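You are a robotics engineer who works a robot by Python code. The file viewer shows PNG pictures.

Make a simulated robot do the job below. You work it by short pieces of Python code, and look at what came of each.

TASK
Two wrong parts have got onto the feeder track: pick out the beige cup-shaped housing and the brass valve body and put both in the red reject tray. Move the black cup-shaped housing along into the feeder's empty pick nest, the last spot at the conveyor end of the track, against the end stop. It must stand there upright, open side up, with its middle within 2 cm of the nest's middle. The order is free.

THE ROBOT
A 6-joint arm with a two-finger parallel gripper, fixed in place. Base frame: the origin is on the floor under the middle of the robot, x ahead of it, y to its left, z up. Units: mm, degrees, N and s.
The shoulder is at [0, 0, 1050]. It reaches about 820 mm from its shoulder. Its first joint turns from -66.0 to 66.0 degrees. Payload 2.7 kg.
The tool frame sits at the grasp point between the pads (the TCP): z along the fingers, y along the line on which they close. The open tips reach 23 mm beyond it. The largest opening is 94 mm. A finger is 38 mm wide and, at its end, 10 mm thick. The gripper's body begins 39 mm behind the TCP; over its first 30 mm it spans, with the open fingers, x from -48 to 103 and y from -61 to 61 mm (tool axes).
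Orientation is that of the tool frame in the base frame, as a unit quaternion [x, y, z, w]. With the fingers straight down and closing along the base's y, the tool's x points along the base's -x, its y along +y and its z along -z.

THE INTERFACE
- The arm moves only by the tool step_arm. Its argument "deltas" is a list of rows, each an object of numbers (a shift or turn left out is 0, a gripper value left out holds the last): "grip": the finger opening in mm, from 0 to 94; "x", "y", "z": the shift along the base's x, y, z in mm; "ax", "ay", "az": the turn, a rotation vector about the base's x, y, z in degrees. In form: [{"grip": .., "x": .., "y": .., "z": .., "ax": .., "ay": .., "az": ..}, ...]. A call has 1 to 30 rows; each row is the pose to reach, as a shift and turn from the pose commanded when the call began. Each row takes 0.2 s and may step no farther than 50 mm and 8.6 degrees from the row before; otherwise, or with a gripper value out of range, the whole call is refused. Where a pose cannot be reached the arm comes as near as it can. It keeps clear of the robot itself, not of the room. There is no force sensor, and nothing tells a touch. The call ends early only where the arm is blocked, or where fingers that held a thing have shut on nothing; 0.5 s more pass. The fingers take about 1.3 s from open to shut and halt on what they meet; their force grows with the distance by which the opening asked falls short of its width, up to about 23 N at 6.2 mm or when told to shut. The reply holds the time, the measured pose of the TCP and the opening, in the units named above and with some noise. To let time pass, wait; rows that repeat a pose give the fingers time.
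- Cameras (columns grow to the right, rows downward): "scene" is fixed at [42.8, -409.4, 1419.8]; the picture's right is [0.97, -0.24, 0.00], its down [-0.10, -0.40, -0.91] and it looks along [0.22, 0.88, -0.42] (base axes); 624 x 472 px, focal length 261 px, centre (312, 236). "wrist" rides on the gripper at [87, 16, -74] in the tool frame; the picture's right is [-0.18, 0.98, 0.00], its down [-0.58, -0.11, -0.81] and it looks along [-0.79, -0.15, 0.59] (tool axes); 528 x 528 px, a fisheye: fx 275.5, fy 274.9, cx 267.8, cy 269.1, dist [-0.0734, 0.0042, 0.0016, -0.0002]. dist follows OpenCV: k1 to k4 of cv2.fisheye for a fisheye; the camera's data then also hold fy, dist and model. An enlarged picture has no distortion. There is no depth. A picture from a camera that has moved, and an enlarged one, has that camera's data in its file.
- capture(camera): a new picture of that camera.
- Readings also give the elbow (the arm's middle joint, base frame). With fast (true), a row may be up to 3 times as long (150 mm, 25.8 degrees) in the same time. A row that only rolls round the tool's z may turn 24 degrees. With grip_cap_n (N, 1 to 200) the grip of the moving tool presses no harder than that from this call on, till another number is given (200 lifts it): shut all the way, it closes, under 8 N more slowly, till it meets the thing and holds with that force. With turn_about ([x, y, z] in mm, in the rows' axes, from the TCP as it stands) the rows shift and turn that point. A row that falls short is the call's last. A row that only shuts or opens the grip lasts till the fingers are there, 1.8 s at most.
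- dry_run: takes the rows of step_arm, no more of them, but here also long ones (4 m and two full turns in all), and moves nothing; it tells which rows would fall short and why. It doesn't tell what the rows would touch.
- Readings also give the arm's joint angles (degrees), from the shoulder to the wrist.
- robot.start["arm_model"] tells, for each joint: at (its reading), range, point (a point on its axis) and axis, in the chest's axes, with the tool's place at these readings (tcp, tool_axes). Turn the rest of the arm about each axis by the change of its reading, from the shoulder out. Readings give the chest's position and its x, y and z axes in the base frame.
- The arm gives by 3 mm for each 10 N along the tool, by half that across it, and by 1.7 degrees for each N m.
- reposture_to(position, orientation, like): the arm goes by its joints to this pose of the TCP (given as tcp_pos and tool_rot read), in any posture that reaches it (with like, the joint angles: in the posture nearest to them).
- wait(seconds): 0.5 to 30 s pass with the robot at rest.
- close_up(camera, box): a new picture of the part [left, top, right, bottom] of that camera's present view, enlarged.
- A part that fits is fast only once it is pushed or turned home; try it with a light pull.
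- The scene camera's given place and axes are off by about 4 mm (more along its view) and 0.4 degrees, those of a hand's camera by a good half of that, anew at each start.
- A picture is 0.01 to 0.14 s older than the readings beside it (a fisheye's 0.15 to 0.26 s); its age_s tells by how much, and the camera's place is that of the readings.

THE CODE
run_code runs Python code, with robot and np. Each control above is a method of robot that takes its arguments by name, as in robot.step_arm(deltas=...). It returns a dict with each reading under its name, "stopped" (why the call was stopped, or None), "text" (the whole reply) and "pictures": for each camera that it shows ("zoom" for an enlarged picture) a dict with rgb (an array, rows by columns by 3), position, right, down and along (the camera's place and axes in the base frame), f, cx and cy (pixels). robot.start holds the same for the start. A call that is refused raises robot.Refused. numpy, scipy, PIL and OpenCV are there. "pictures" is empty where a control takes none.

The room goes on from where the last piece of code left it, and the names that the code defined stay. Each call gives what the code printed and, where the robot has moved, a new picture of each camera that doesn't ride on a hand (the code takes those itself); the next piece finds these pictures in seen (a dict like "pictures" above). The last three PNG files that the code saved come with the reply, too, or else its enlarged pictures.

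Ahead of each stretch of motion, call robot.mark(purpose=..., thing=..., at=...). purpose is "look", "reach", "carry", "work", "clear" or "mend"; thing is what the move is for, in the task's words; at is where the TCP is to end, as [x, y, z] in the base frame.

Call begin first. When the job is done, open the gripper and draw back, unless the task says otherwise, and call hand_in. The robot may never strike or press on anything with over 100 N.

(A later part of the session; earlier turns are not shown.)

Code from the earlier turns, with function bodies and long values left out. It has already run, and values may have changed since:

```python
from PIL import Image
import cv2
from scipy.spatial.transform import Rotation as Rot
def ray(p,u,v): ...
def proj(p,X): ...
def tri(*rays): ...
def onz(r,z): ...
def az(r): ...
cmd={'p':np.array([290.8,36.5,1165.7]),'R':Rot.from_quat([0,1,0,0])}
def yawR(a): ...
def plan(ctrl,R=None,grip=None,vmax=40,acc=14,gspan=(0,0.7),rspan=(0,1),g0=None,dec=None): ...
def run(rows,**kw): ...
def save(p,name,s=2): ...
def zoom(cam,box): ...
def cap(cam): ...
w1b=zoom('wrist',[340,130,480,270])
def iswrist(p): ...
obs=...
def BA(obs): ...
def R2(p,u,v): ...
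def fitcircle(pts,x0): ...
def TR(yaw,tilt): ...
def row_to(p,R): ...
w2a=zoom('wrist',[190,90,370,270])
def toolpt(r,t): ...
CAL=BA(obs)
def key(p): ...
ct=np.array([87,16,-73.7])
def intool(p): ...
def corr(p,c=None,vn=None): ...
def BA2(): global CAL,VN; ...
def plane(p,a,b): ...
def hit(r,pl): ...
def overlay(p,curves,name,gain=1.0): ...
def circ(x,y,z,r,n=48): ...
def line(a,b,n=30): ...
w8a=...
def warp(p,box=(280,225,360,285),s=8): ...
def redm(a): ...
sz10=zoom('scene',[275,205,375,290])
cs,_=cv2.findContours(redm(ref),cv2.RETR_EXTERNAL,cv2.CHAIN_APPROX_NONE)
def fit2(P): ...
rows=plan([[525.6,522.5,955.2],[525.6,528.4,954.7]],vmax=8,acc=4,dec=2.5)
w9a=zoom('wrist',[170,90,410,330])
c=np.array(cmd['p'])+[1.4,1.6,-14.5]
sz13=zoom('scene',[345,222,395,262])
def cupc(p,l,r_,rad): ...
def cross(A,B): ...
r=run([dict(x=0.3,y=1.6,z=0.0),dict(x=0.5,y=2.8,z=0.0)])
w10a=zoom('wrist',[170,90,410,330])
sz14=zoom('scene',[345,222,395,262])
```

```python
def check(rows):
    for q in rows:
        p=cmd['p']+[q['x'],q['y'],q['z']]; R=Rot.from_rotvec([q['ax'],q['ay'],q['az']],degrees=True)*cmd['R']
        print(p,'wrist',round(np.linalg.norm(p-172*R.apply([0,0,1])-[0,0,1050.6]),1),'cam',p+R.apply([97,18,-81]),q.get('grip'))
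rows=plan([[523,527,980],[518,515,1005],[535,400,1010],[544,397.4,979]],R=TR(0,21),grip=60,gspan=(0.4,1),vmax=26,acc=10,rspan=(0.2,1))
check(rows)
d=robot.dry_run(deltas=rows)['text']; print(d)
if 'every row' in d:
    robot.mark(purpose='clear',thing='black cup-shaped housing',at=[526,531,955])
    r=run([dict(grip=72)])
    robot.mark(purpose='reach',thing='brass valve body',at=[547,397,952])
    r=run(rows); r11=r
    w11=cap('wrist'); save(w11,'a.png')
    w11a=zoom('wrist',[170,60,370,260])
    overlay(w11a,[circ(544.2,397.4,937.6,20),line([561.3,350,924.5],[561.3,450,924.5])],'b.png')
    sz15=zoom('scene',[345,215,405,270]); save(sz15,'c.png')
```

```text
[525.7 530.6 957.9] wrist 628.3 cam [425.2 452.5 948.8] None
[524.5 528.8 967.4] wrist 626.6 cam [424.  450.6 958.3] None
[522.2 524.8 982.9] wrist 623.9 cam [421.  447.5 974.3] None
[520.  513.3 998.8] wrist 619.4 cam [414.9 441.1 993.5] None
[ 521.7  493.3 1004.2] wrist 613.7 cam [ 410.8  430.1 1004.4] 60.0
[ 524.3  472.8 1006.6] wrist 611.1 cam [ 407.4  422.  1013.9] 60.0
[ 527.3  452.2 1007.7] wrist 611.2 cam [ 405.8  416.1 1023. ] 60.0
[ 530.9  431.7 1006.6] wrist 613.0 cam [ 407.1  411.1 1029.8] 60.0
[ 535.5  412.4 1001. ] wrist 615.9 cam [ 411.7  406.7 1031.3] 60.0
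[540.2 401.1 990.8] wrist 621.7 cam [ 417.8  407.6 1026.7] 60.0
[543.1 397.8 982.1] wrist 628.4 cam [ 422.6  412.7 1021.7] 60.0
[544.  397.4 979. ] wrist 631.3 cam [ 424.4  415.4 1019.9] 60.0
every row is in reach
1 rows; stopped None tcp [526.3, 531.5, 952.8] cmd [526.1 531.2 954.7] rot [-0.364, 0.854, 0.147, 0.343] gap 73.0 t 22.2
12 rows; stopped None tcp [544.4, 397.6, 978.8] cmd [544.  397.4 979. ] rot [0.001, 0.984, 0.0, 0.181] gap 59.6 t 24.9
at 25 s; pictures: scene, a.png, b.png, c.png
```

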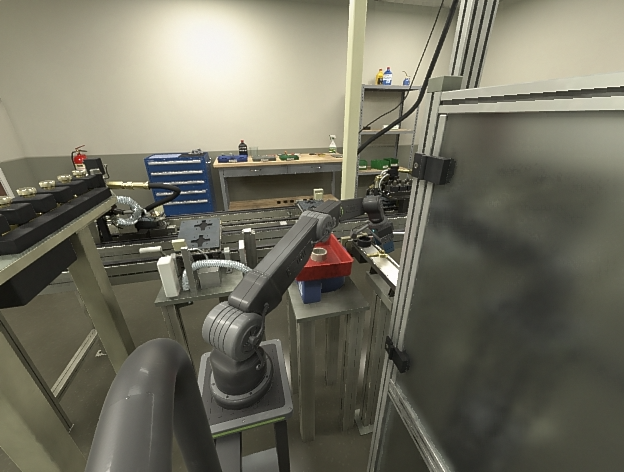

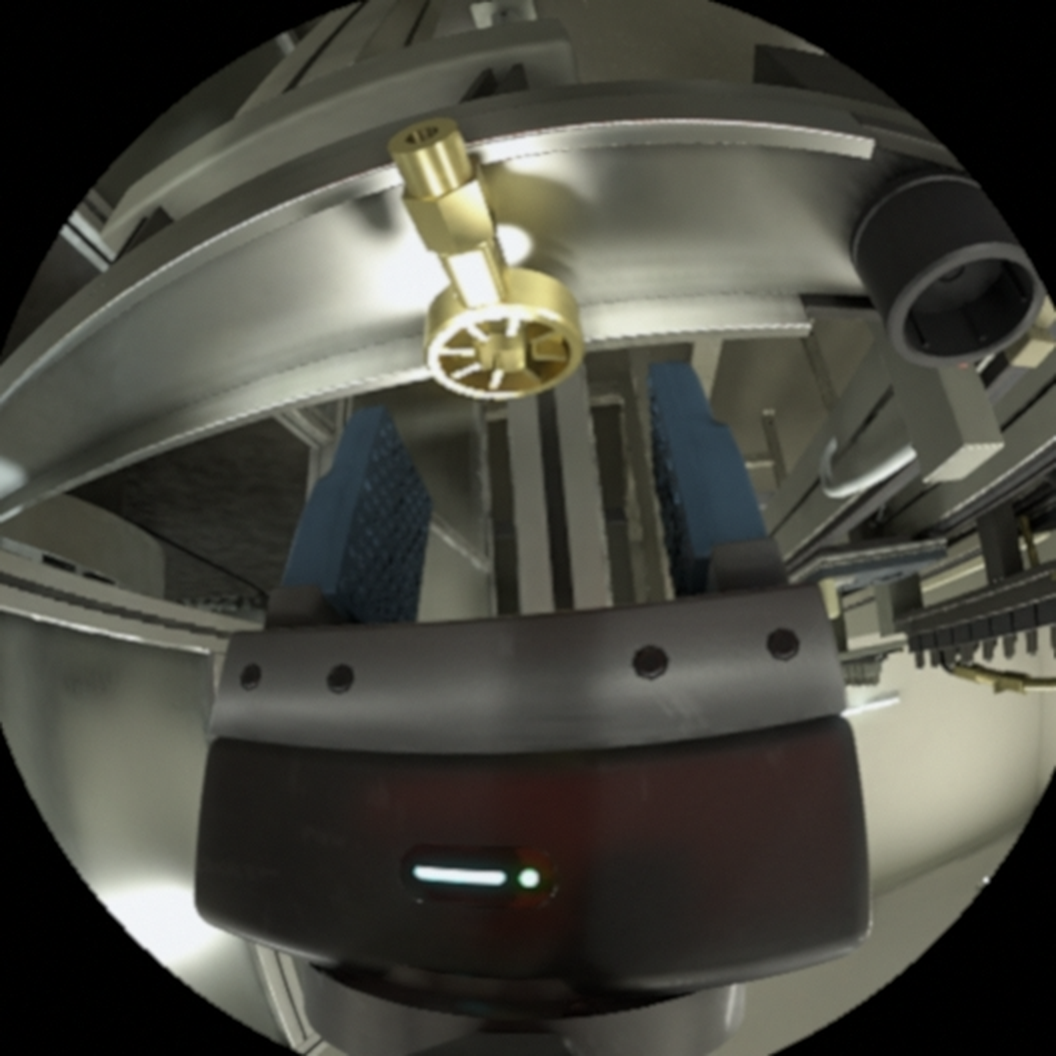

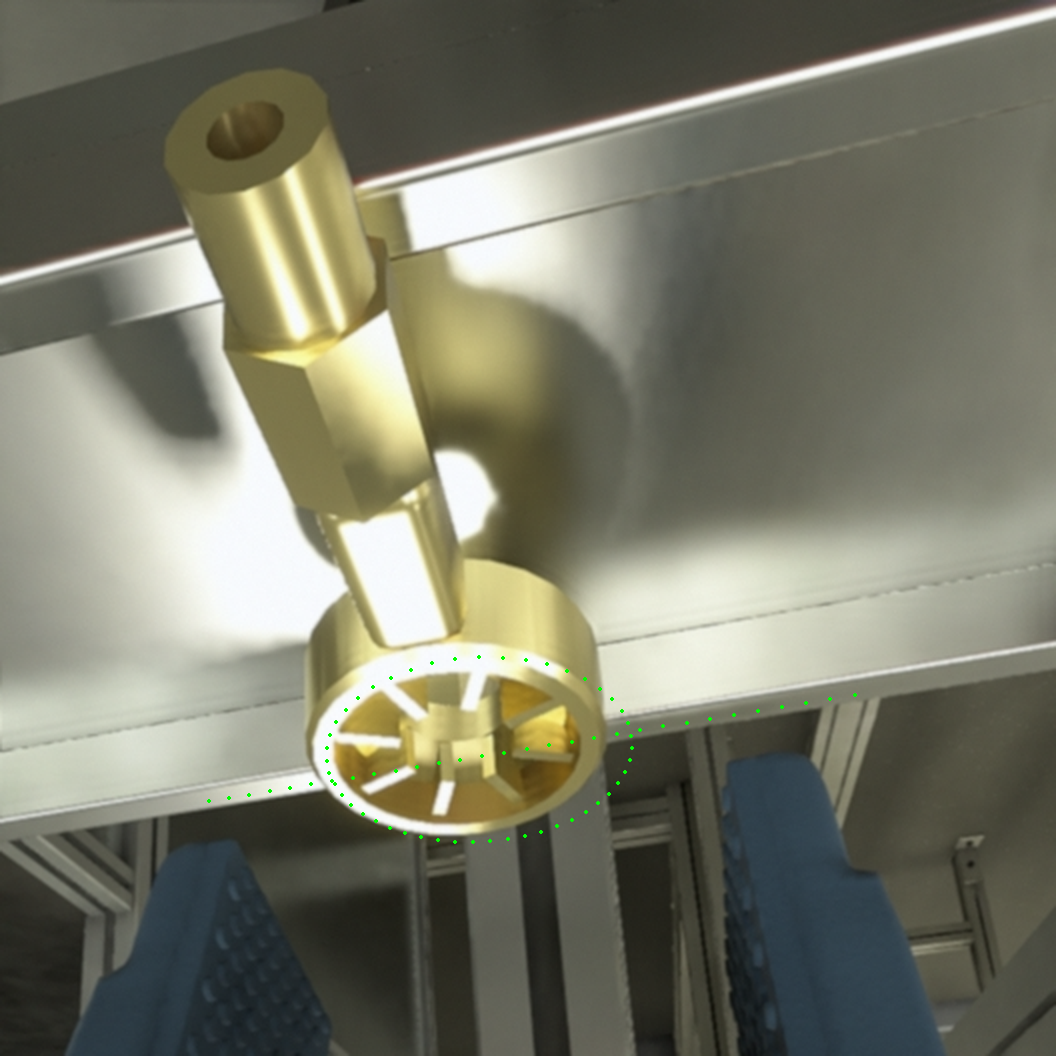

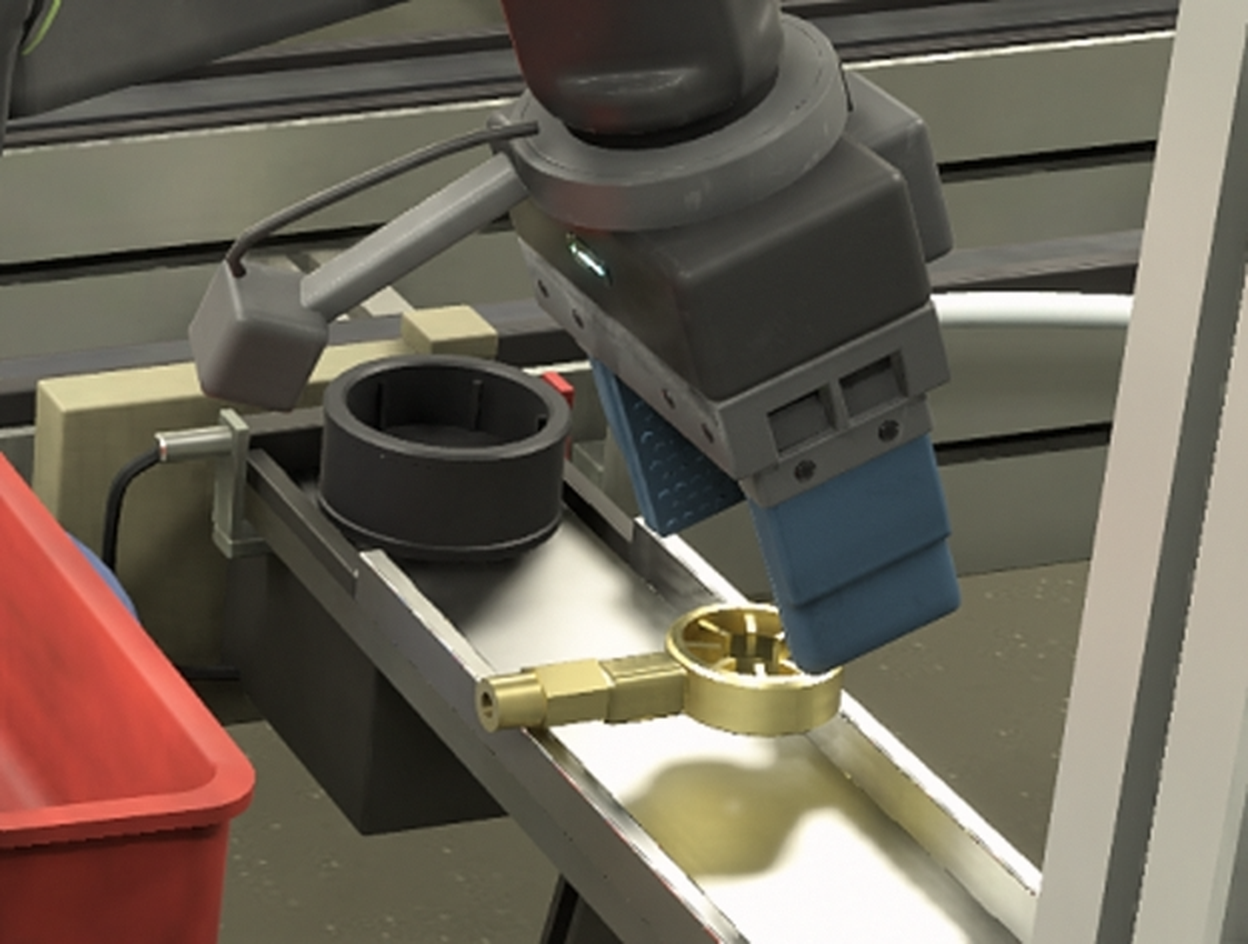

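```python
print(w11a['position'],cmd['p']+cmd['R'].apply(ct))
obs['vtip'].append((w11a,245,130)); obs['vring'].append((w11a,457,742)); obs['rail'].append((w11,873,141)); obs['b--'].append((w11,966,445)); obs['dark'].append((w11,756,45))
BA2()
for n in ('vtip','vring','rail','b--','dark'): print(n,tri(*[R2(*o) for o in obs[n]]))
def tcp_by(p):
    q=corr(p); Mw=np.c_[q['right'],q['down'],q['along']]; t=corr(intool(p),CAL,{}); Mtt=np.c_[t['right'],t['down'],t['along']]
    Rw=Mw@np.linalg.inv(Mtt); return q['position']-Rw@t['position']
print('tcp by picture',tcp_by(w11a))
w11b=zoom('wrist',[400,60,528,200])
overlay(w11b,[circ(527,529,939.5,30.8),line([487,560,922.3],[566,560,922.3])],'a.png',1.5)
overlay(sz15,[circ(527,529,939.5,30.8),circ(544.2,397.4,937.6,20)],'b.png',1.2)
```

```text
[ 436.1  413.9 1015.1] [ 436.4  413.4 1016.6]
sd [1.1 0.8 0.9] cost 40.80264325893819
[2.19, -0.76, -3.4, 0.29, 0.03, 0.02, 6.71, -5.01, 2.89, -0.08, 0.31, 0.46] [-0.3  0.2 -0. ] {(np.int64(205), np.int64(54), np.int64(1238)): array([-0. ,  0.2,  0. , -0. ,  0. ,  0. ]), (np.int64(339), np.int64(381), np.int64(1169)): array([-1. , -1.2, -0.4,  0.1, -0.1, -0.1]), (np.int64(421), np.int64(418), np.int64(1009)): array([-0.2,  0.2,  0.9, -0. , -0.1,  0. ]), (np.int64(430), np.int64(422), np.int64(972)): array([ 0.3, -1.2, -0.5,  0. , -0. ,  0. ]), (np.int64(436), np.int64(414), np.int64(1015)): array([ 1.2,  1.5, -1.1, -0. ,  0.1,  0.1]), (np.int64(436), np.int64(451), np.int64(963)): array([-0.6,  0.8,  0.9, -0. , -0. , -0. ]), (np.int64(436), np.int64(455), np.int64(948)): array([-0.6, -0.7, -0.2,  0. , -0. ,  0. ]), (np.int64(438), np.int64(265), np.int64(978)): array([-0. ,  0.3,  0.1,  0. , -0. , -0. ])}
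vtip (array([476.8, 396.3, 931.7]), [0.2, 0.1, 0.8, 0.2, 0.4, 0.4, 0.1])
vring (array([542.4, 396.4, 937.3]), [0.1, 0.4, 0.3, 0.7])
rail (array([485.8, 485.2, 924.9]), [0.3, 0.4, 0.3, 0.0, 0.3, 0.5, 0.3, 0.4])
b-- (array([622.7, 586. , 941.9]), [0.3, 0.1, 0.3, 0.4, 0.7])
dark (array([496.3, 492.2, 840. ]), [0.2, 0.3, 0.1, 0.6, 0.2, 0.3, 0.3])
tcp by picture [543.2 399.1 979. ]
at 25 s; pictures: a.png, b.png
```

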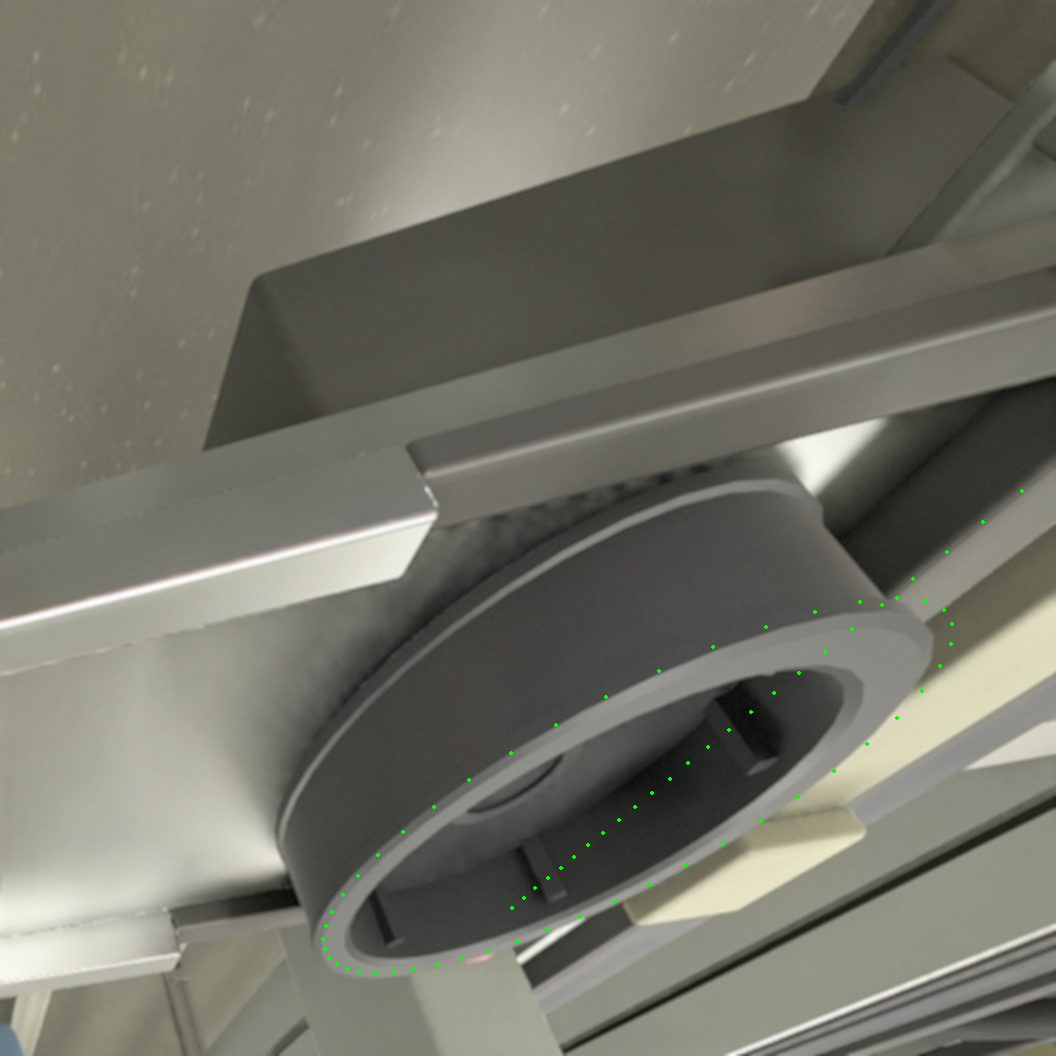

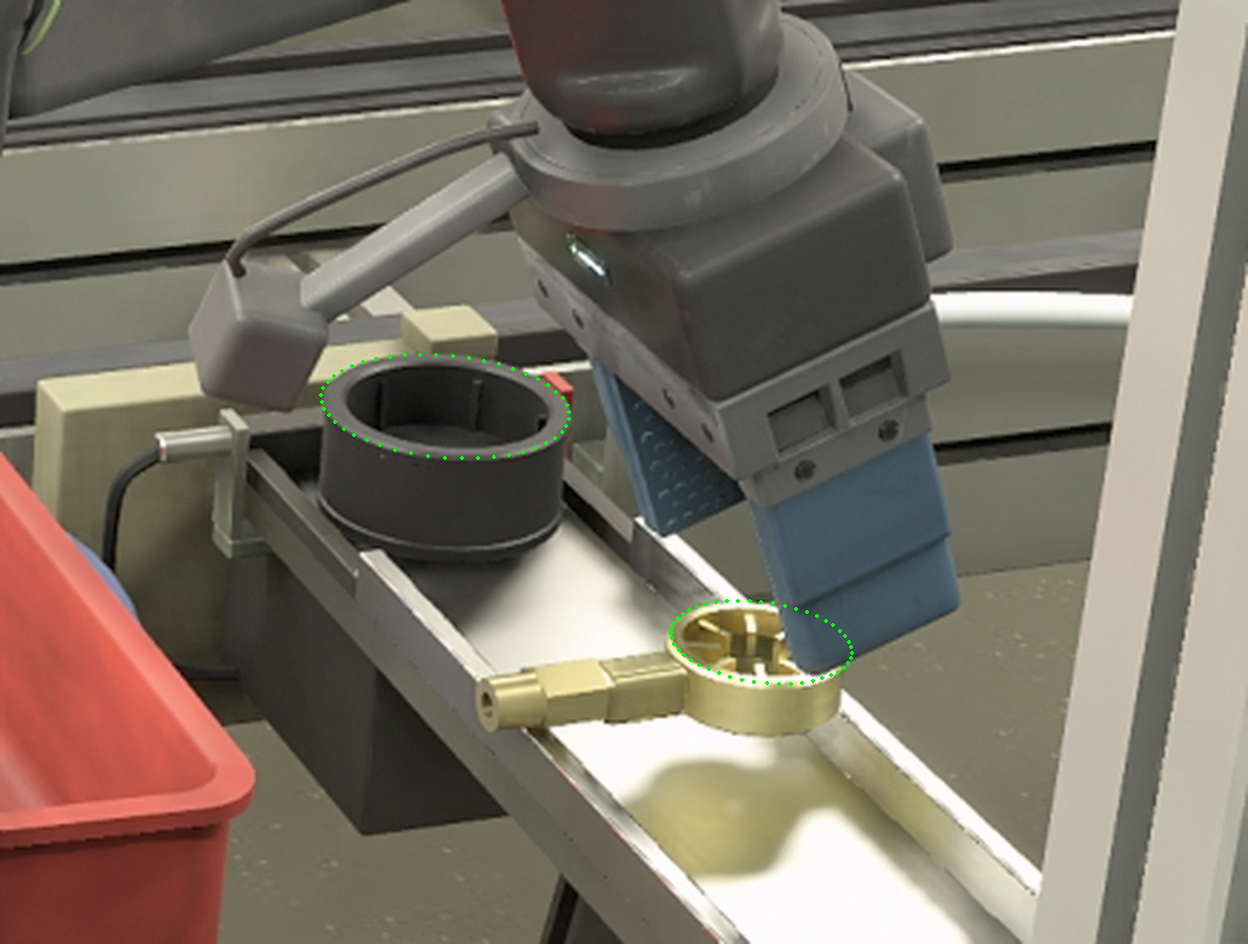

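```python
rows=plan([[546,395.2,965],[546.2,395.1,951.2]],vmax=14,acc=7)
rows.append(dict(rows[-1],grip=28))
r=run(rows); r12=r
w12=cap('wrist'); save(w12,'a.png')
sz16=zoom('scene',[345,215,405,270]); save(sz16,'c.png')
```

```text
5 rows; stopped None tcp [546.9, 394.6, 950.1] cmd [546.2 395.1 951.2] rot [0.0, 0.983, -0.001, 0.182] gap 39.7 t 27.0
at 27 s; pictures: scene, a.png, c.png
```

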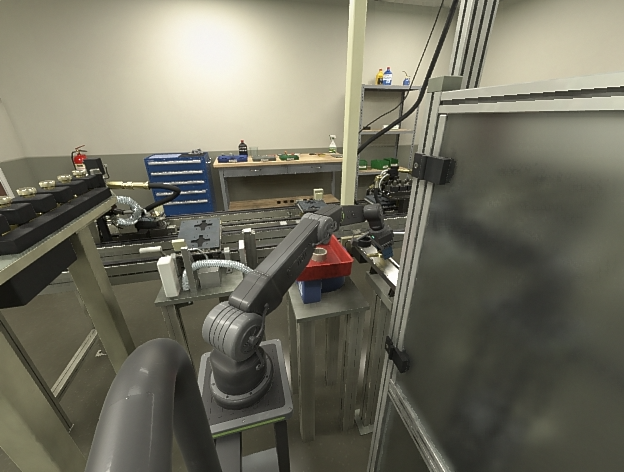

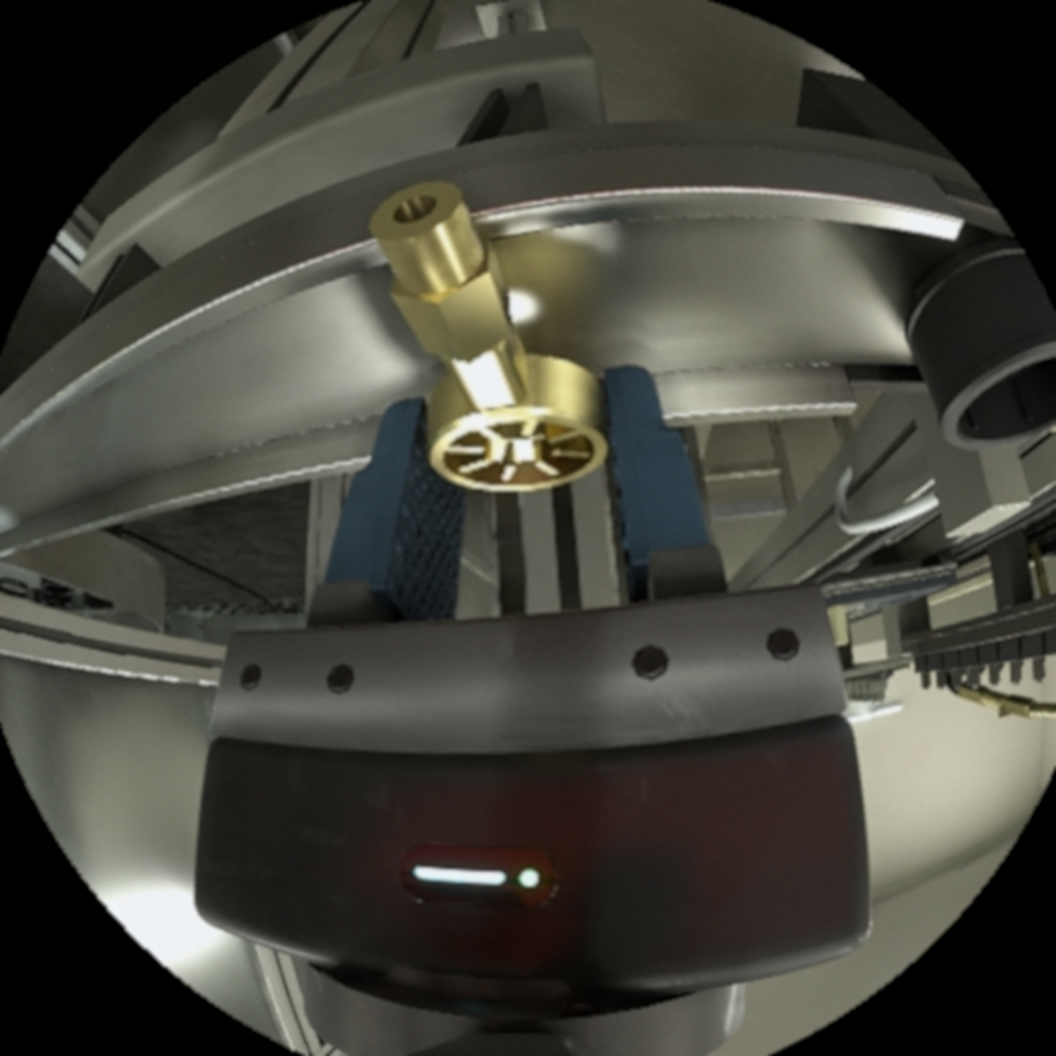

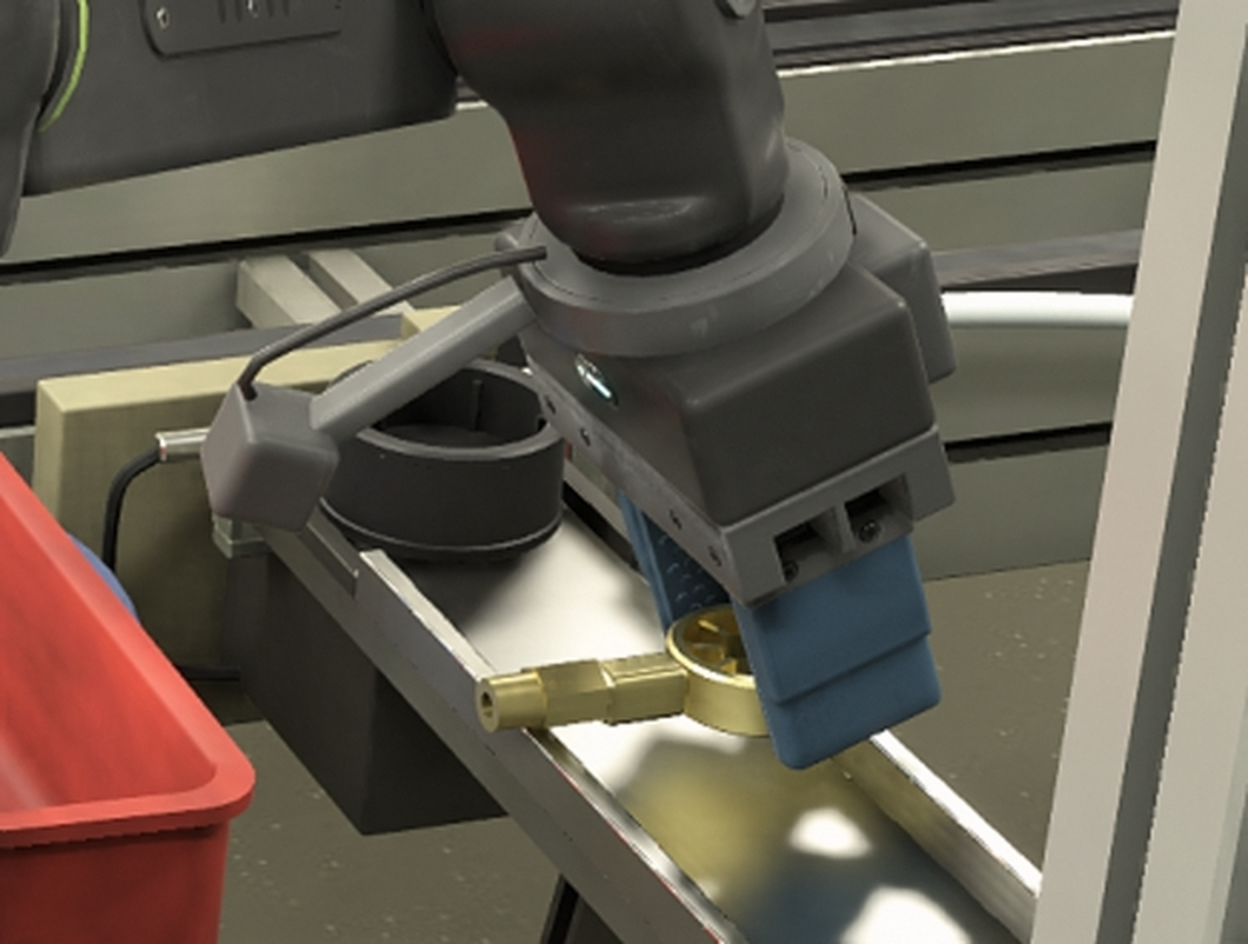

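```python
rows=plan([[543,395,1035],[314,376,1050],[314,376,972]],R=TR(-20,20),vmax=36,acc=10,rspan=(0.2,0.9))
check(rows)
d=robot.dry_run(deltas=rows)['text']; print(d)
if 'every row' in d:
    robot.mark(purpose='carry',thing='brass valve body',at=[314,376,948])
    r=run(rows); r13=r
    w13=cap('wrist'); save(w13,'a.png')
    sz17=zoom('scene',[275,205,375,290]); save(sz17,'c.png')
```

```text
[545.9 395.1 955.9] wrist 628.5 cam [426.3 413.1 996.8] None
[543.9 394.9 969.8] wrist 628.4 cam [ 424.3  412.9 1010.6] None
[536.  394.3 991.6] wrist 625.2 cam [ 416.4  412.6 1032.4] None
[ 515.3  392.7 1015.9] wrist 614.0 cam [ 396.2  413.3 1056.9] None
[ 484.8  390.2 1032. ] wrist 595.7 cam [ 366.7  415.3 1073.2] None
[ 451.3  387.4 1040.1] wrist 575.0 cam [ 334.6  418.3 1081.6] None
[ 416.9  384.5 1043. ] wrist 553.9 cam [ 302.3  422.  1084.9] None
[ 382.4  381.7 1041.5] wrist 532.9 cam [ 270.2  425.5 1083.7] None
[ 349.3  378.9 1032.2] wrist 511.6 cam [ 239.6  428.6 1074.8] None
[ 324.9  376.9 1011.9] wrist 493.5 cam [ 217.5  431.1 1054.7] None
[315.9 376.2 990.6] wrist 484.7 cam [ 210.   433.1 1033.5] None
[314.1 376.  976.7] wrist 481.3 cam [ 208.6  433.6 1019.7] None
[314. 376. 972.] wrist 480.4 cam [ 208.5  433.6 1014.9] None
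every row is in reach
13 rows; stopped None tcp [315.0, 377.1, 972.4] cmd [314. 376. 972.] rot [0.169, 0.97, -0.032, 0.173] gap 39.7 t 29.9
at 30 s; pictures: scene, a.png, c.png
```

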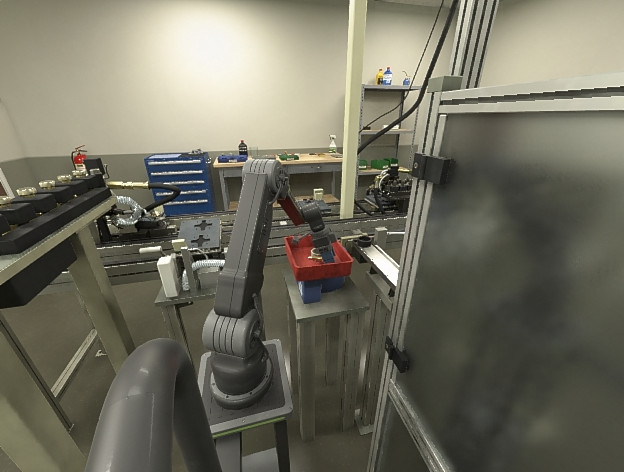

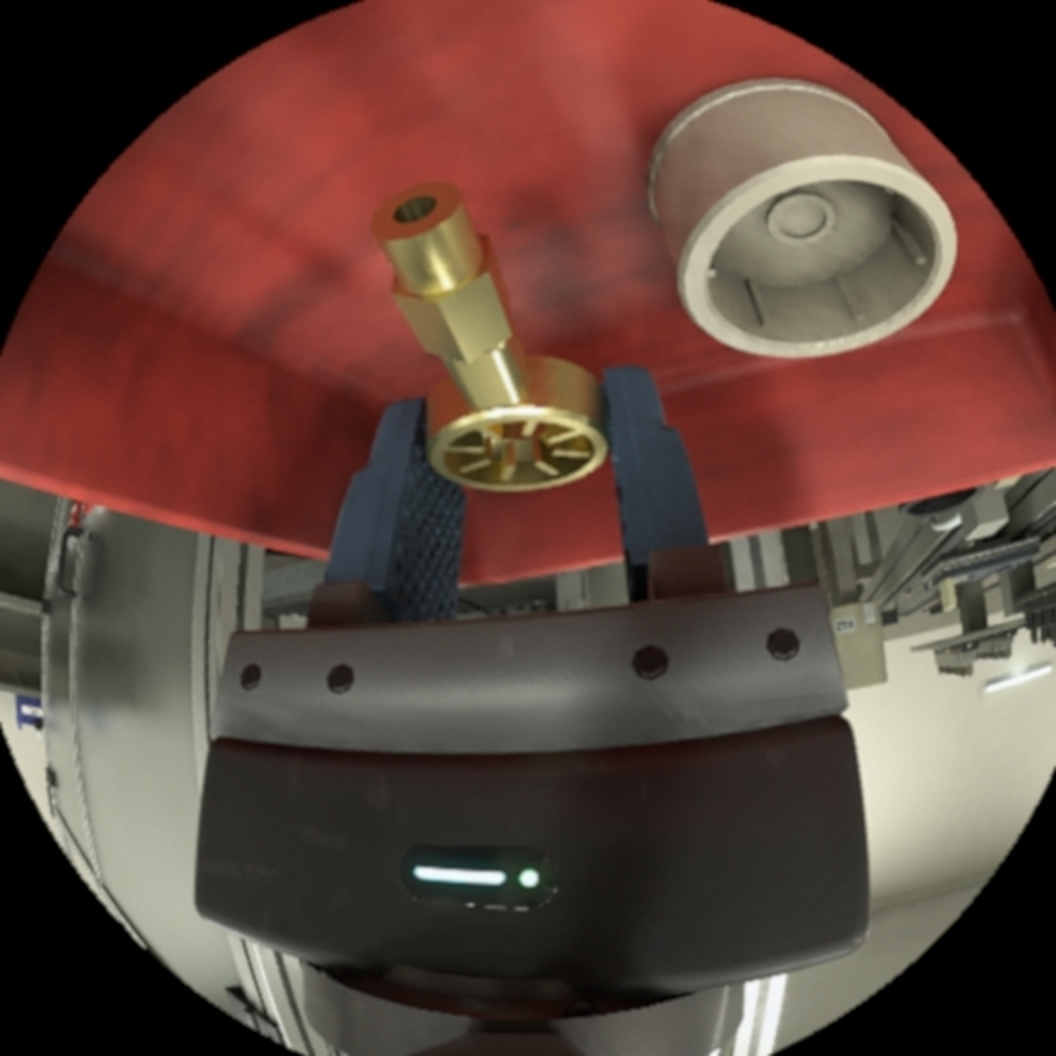

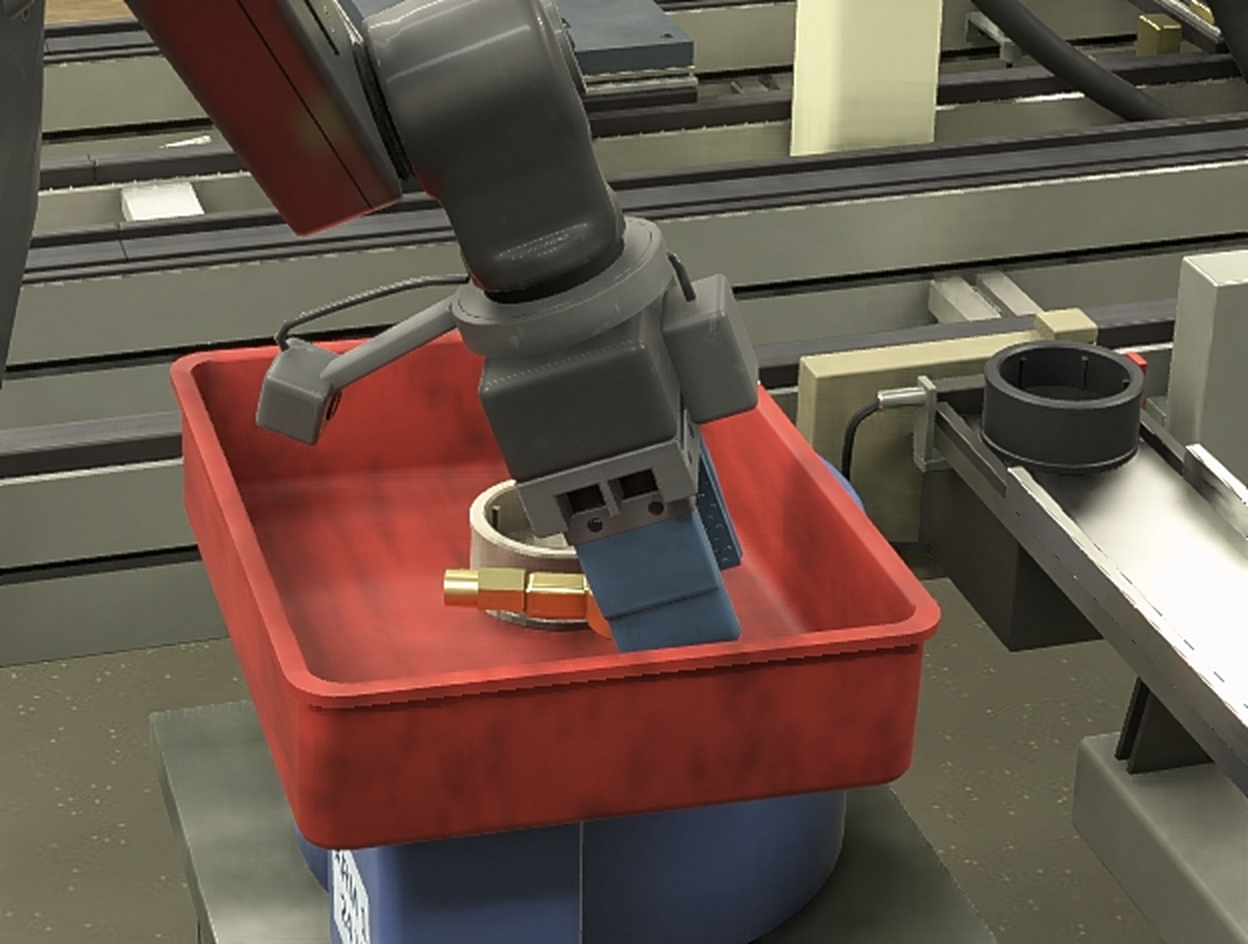

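```python
pts=[(w13,679,275),(w13,957,240),(w13,835,156),(w13,800,357),(w13,730,193),(w13,905,322),(sz10,470,510),(sz10,648,520),(sz10,557,474),(sz10,560,557)]
print(fitcircle(pts,[300,455,948,31]), w13['position'], cmd['p']+cmd['R'].apply(ct))
print('left rim inner',[onz(R2(sz17,*q),977) for q in [(192,370),(240,510),(300,680)]])
print('cube left',[ (lambda r:r[0]+r[1]*(434-r[0][1])/r[1][1])(R2(sz17,*q)) for q in [(256,422),(314,445)]])
```

```text
(array([297.3, 452.4, 946.8,  29.7]), array([ 1.1, -1.2, -0.1, -2.2,  0.7, -4.1, -0.5,  3.9,  4.2, -1.7])) [ 218.5  427.8 1010.1] [ 219.   427.6 1011.5]
left rim inner [array([187. , 541.7, 977. ]), array([184.4, 430.2, 977. ]), array([182.4, 319.9, 977. ])]
cube left [array([ 191.6,  434. , 1006.5]), array([210.6, 434. , 995.6])]
at 30 s; pictures: none, as the robot has not moved
```

```python
r=run(plan([[313,376,947.3]],vmax=12,acc=6,dec=4))
robot.mark(purpose='clear',thing='brass valve body',at=[313,355,1085])
r=run([dict(grip=54)])
w14=cap('wrist'); save(w14,'a.png')
rows=plan([[312,376,1020],[313,355,1085]],grip=94,gspan=(0.6,1),vmax=38,acc=12)
check(rows)
d=robot.dry_run(deltas=rows)['text']; print(d)
if 'every row' in d and r['finger_gap']>50:
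    r=run(rows)
    w15=cap('wrist'); save(w15,'b.png')
    sz18=zoom('scene',[275,205,395,295]); save(sz18,'c.png')
```

```text
5 rows; stopped None tcp [314.0, 375.6, 947.1] cmd [313.  376.  947.3] rot [0.168, 0.97, -0.031, 0.173] gap 39.7 t 31.2
1 rows; stopped None tcp [314.1, 375.8, 947.2] cmd [313.  376.  947.3] rot [0.173, 0.969, -0.032, 0.172] gap 53.8 t 32.0
[312.9 376.  953.1] wrist 476.8 cam [207.4 433.5 996. ] None
[312.7 375.5 970.3] wrist 478.9 cam [ 207.2  433.  1013.3] None
[312.5 373.2 998.9] wrist 482.7 cam [ 207.   430.8 1041.9] None
[ 312.5  367.8 1034.9] wrist 487.9 cam [ 207.   425.4 1077.9] None
[ 312.7  361.5 1062.9] wrist 492.1 cam [ 207.2  419.  1105.8] 94.0
[ 312.9  356.7 1079.5] wrist 494.7 cam [ 207.4  414.3 1122.4] 94.0
[ 313.  355. 1085.] wrist 495.5 cam [ 207.5  412.6 1127.9] 94.0
every row is in reach
7 rows; stopped None tcp [313.2, 355.4, 1083.1] cmd [ 313.  355. 1085.] rot [0.173, 0.97, -0.031, 0.171] gap 93.8 t 33.8
at 34 s; pictures: scene, a.png, b.png, c.png
```

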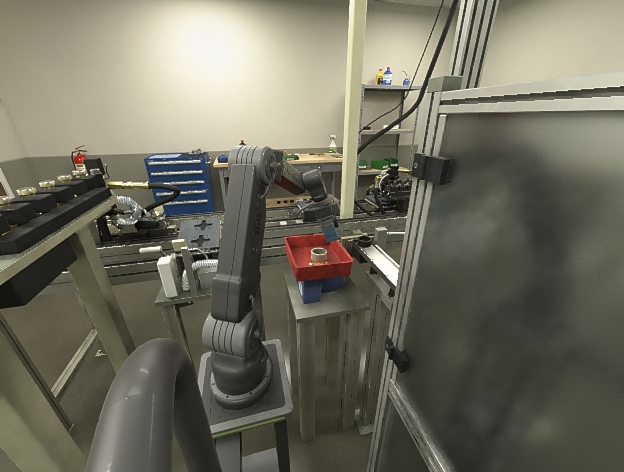

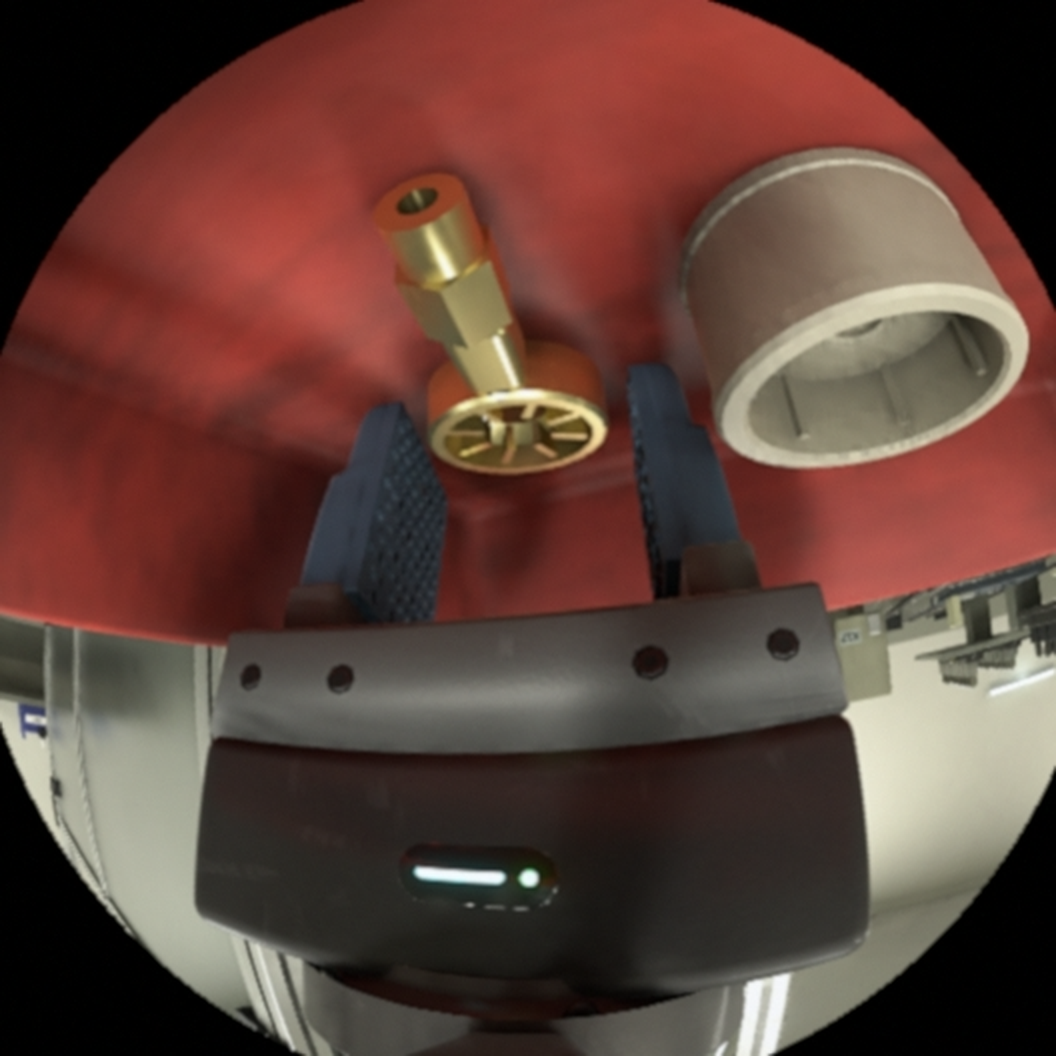

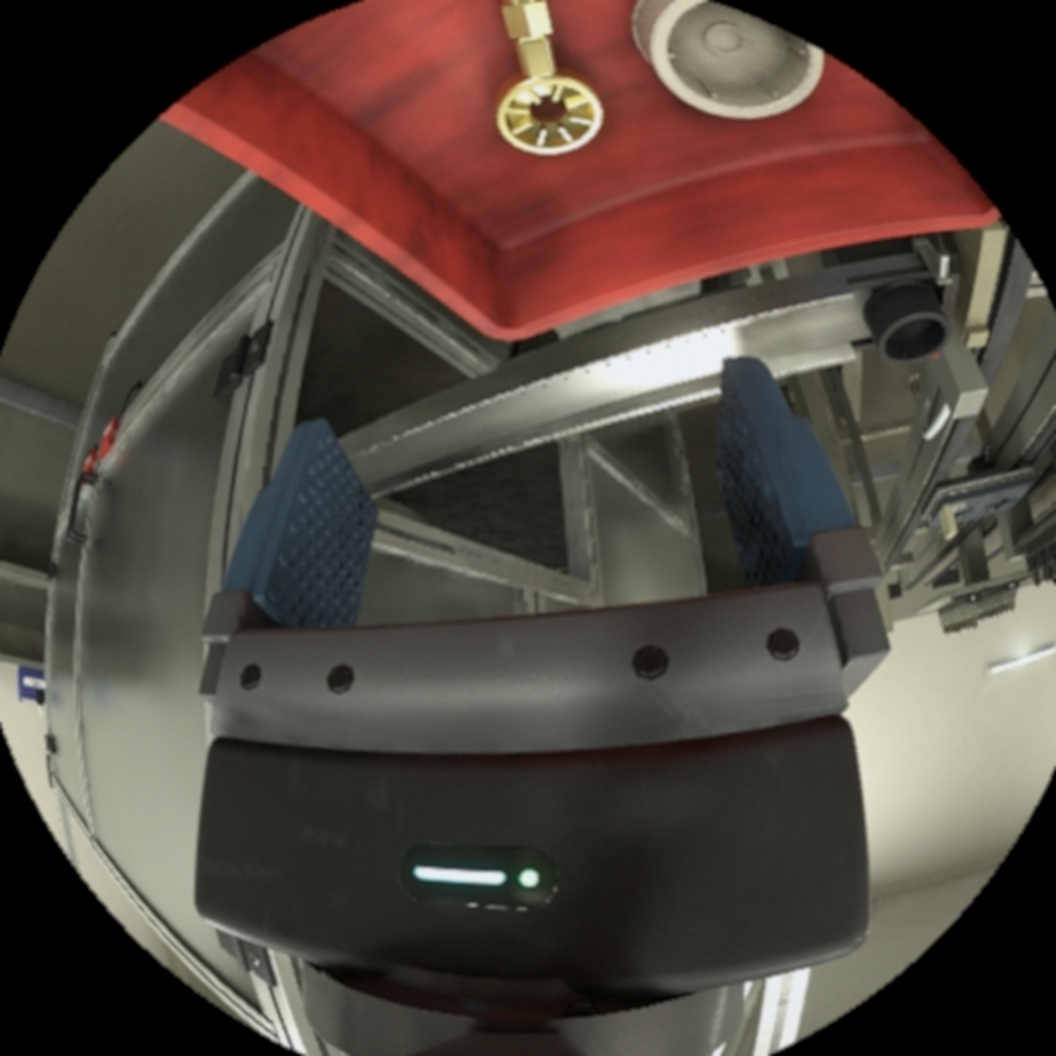

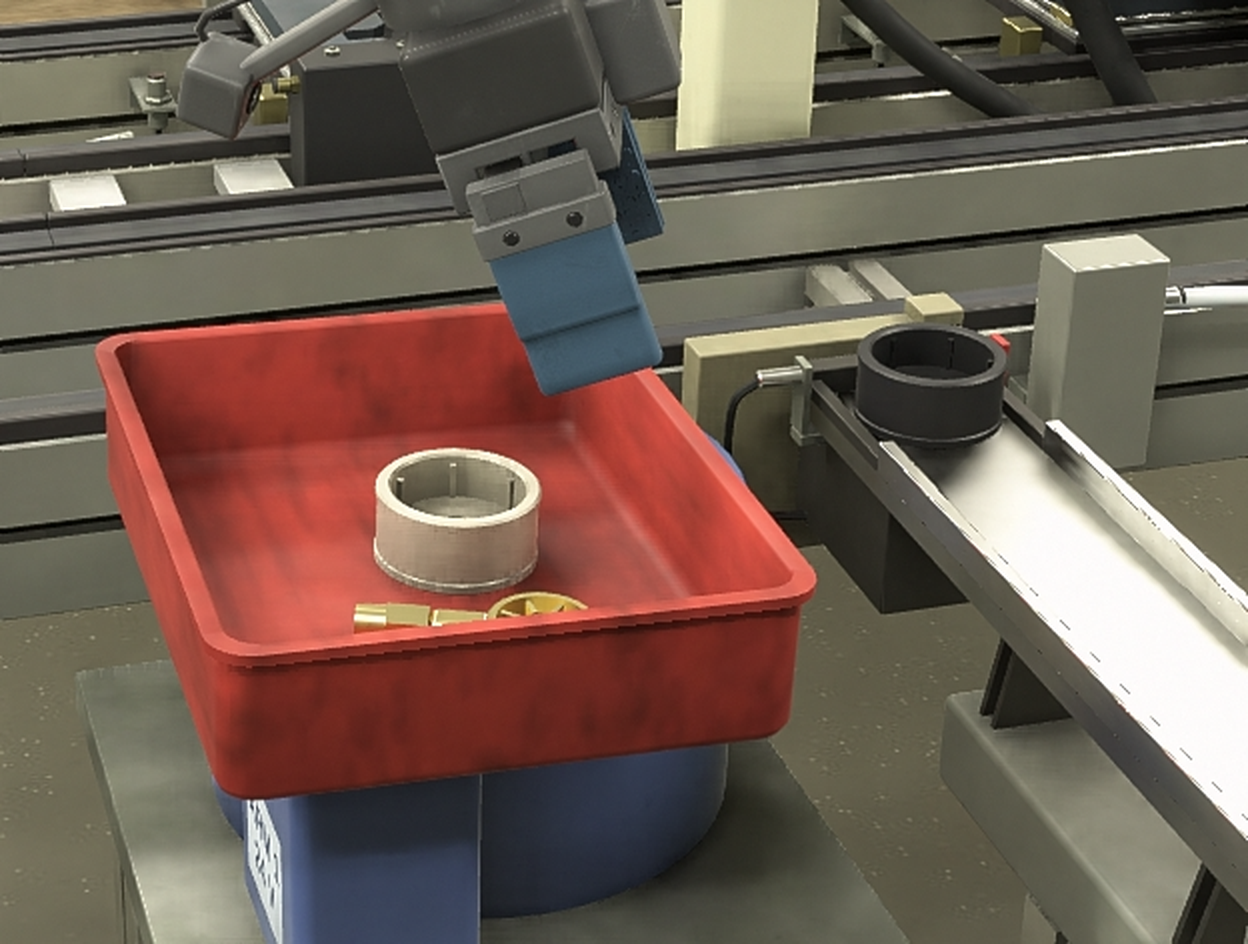

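```python
pts=[(w11b,315,940),(w11b,932,645),(w11b,860,612),(w11b,375,977),(w11b,600,710),(w11b,700,857),(sz15,323,400),(sz15,571,415),(sz15,440,355),(sz15,452,460),(sz18,858,352),(sz18,1008,361),(sz18,930,324)]
x,e=fitcircle(pts,[527,528,939,31]); print(x,e)
a=tri(*[R2(*o) for o in obs['railin']])[0]; b=tri(*[R2(*o) for o in obs['nrail']])[0]
print('nest corners',a,b,'middle',(a+b)[:2]/2,'off',np.linalg.norm((a+b)[:2]/2-x[:2]),'gap to stop',b[1]-x[1]-x[3])
w15a=zoom('wrist',[415,115,505,205]); overlay(w15a,[],'a.png',1.4)
a=warp(sz18).copy(); cv2.drawContours(a,cs,-1,(0,255,0),1); Image.fromarray(a).save('b.png')
```

```text
[527.5 528.  939.8  30.7] [ 0.4 -0.2 -0.2  0.4 -1.5  0.   0.6 -0.4  0.3  0.9  0.5 -0.3 -0.5]
nest corners [490.4 484.7 925.3] [559.3 558.1 917.6] middle [524.8 521.4] off 7.097417058636287 gap to stop -0.6104067747311568
at 34 s; pictures: a.png, b.png
```

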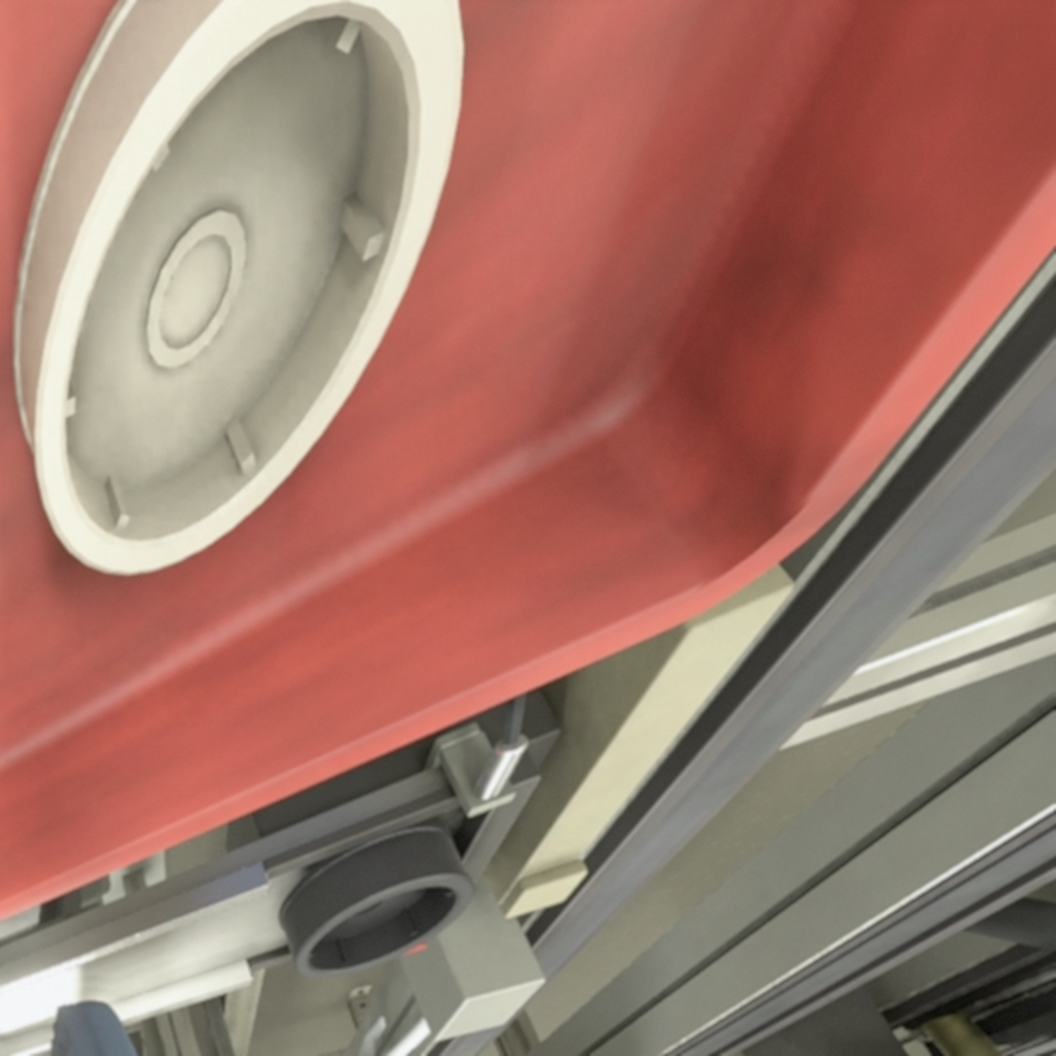

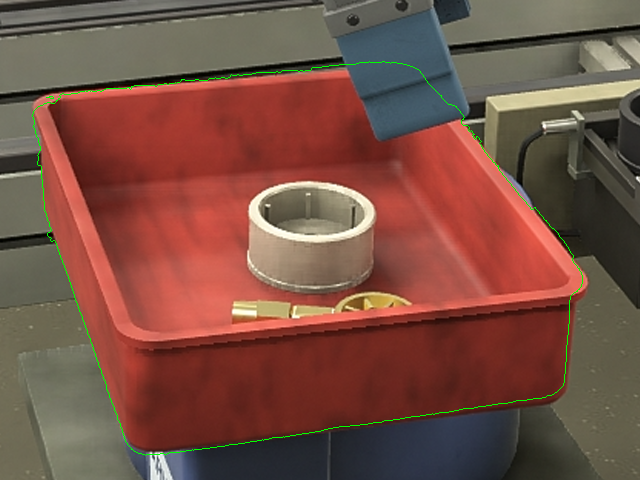

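Request:
hand_in()

```text
Handed in.
```

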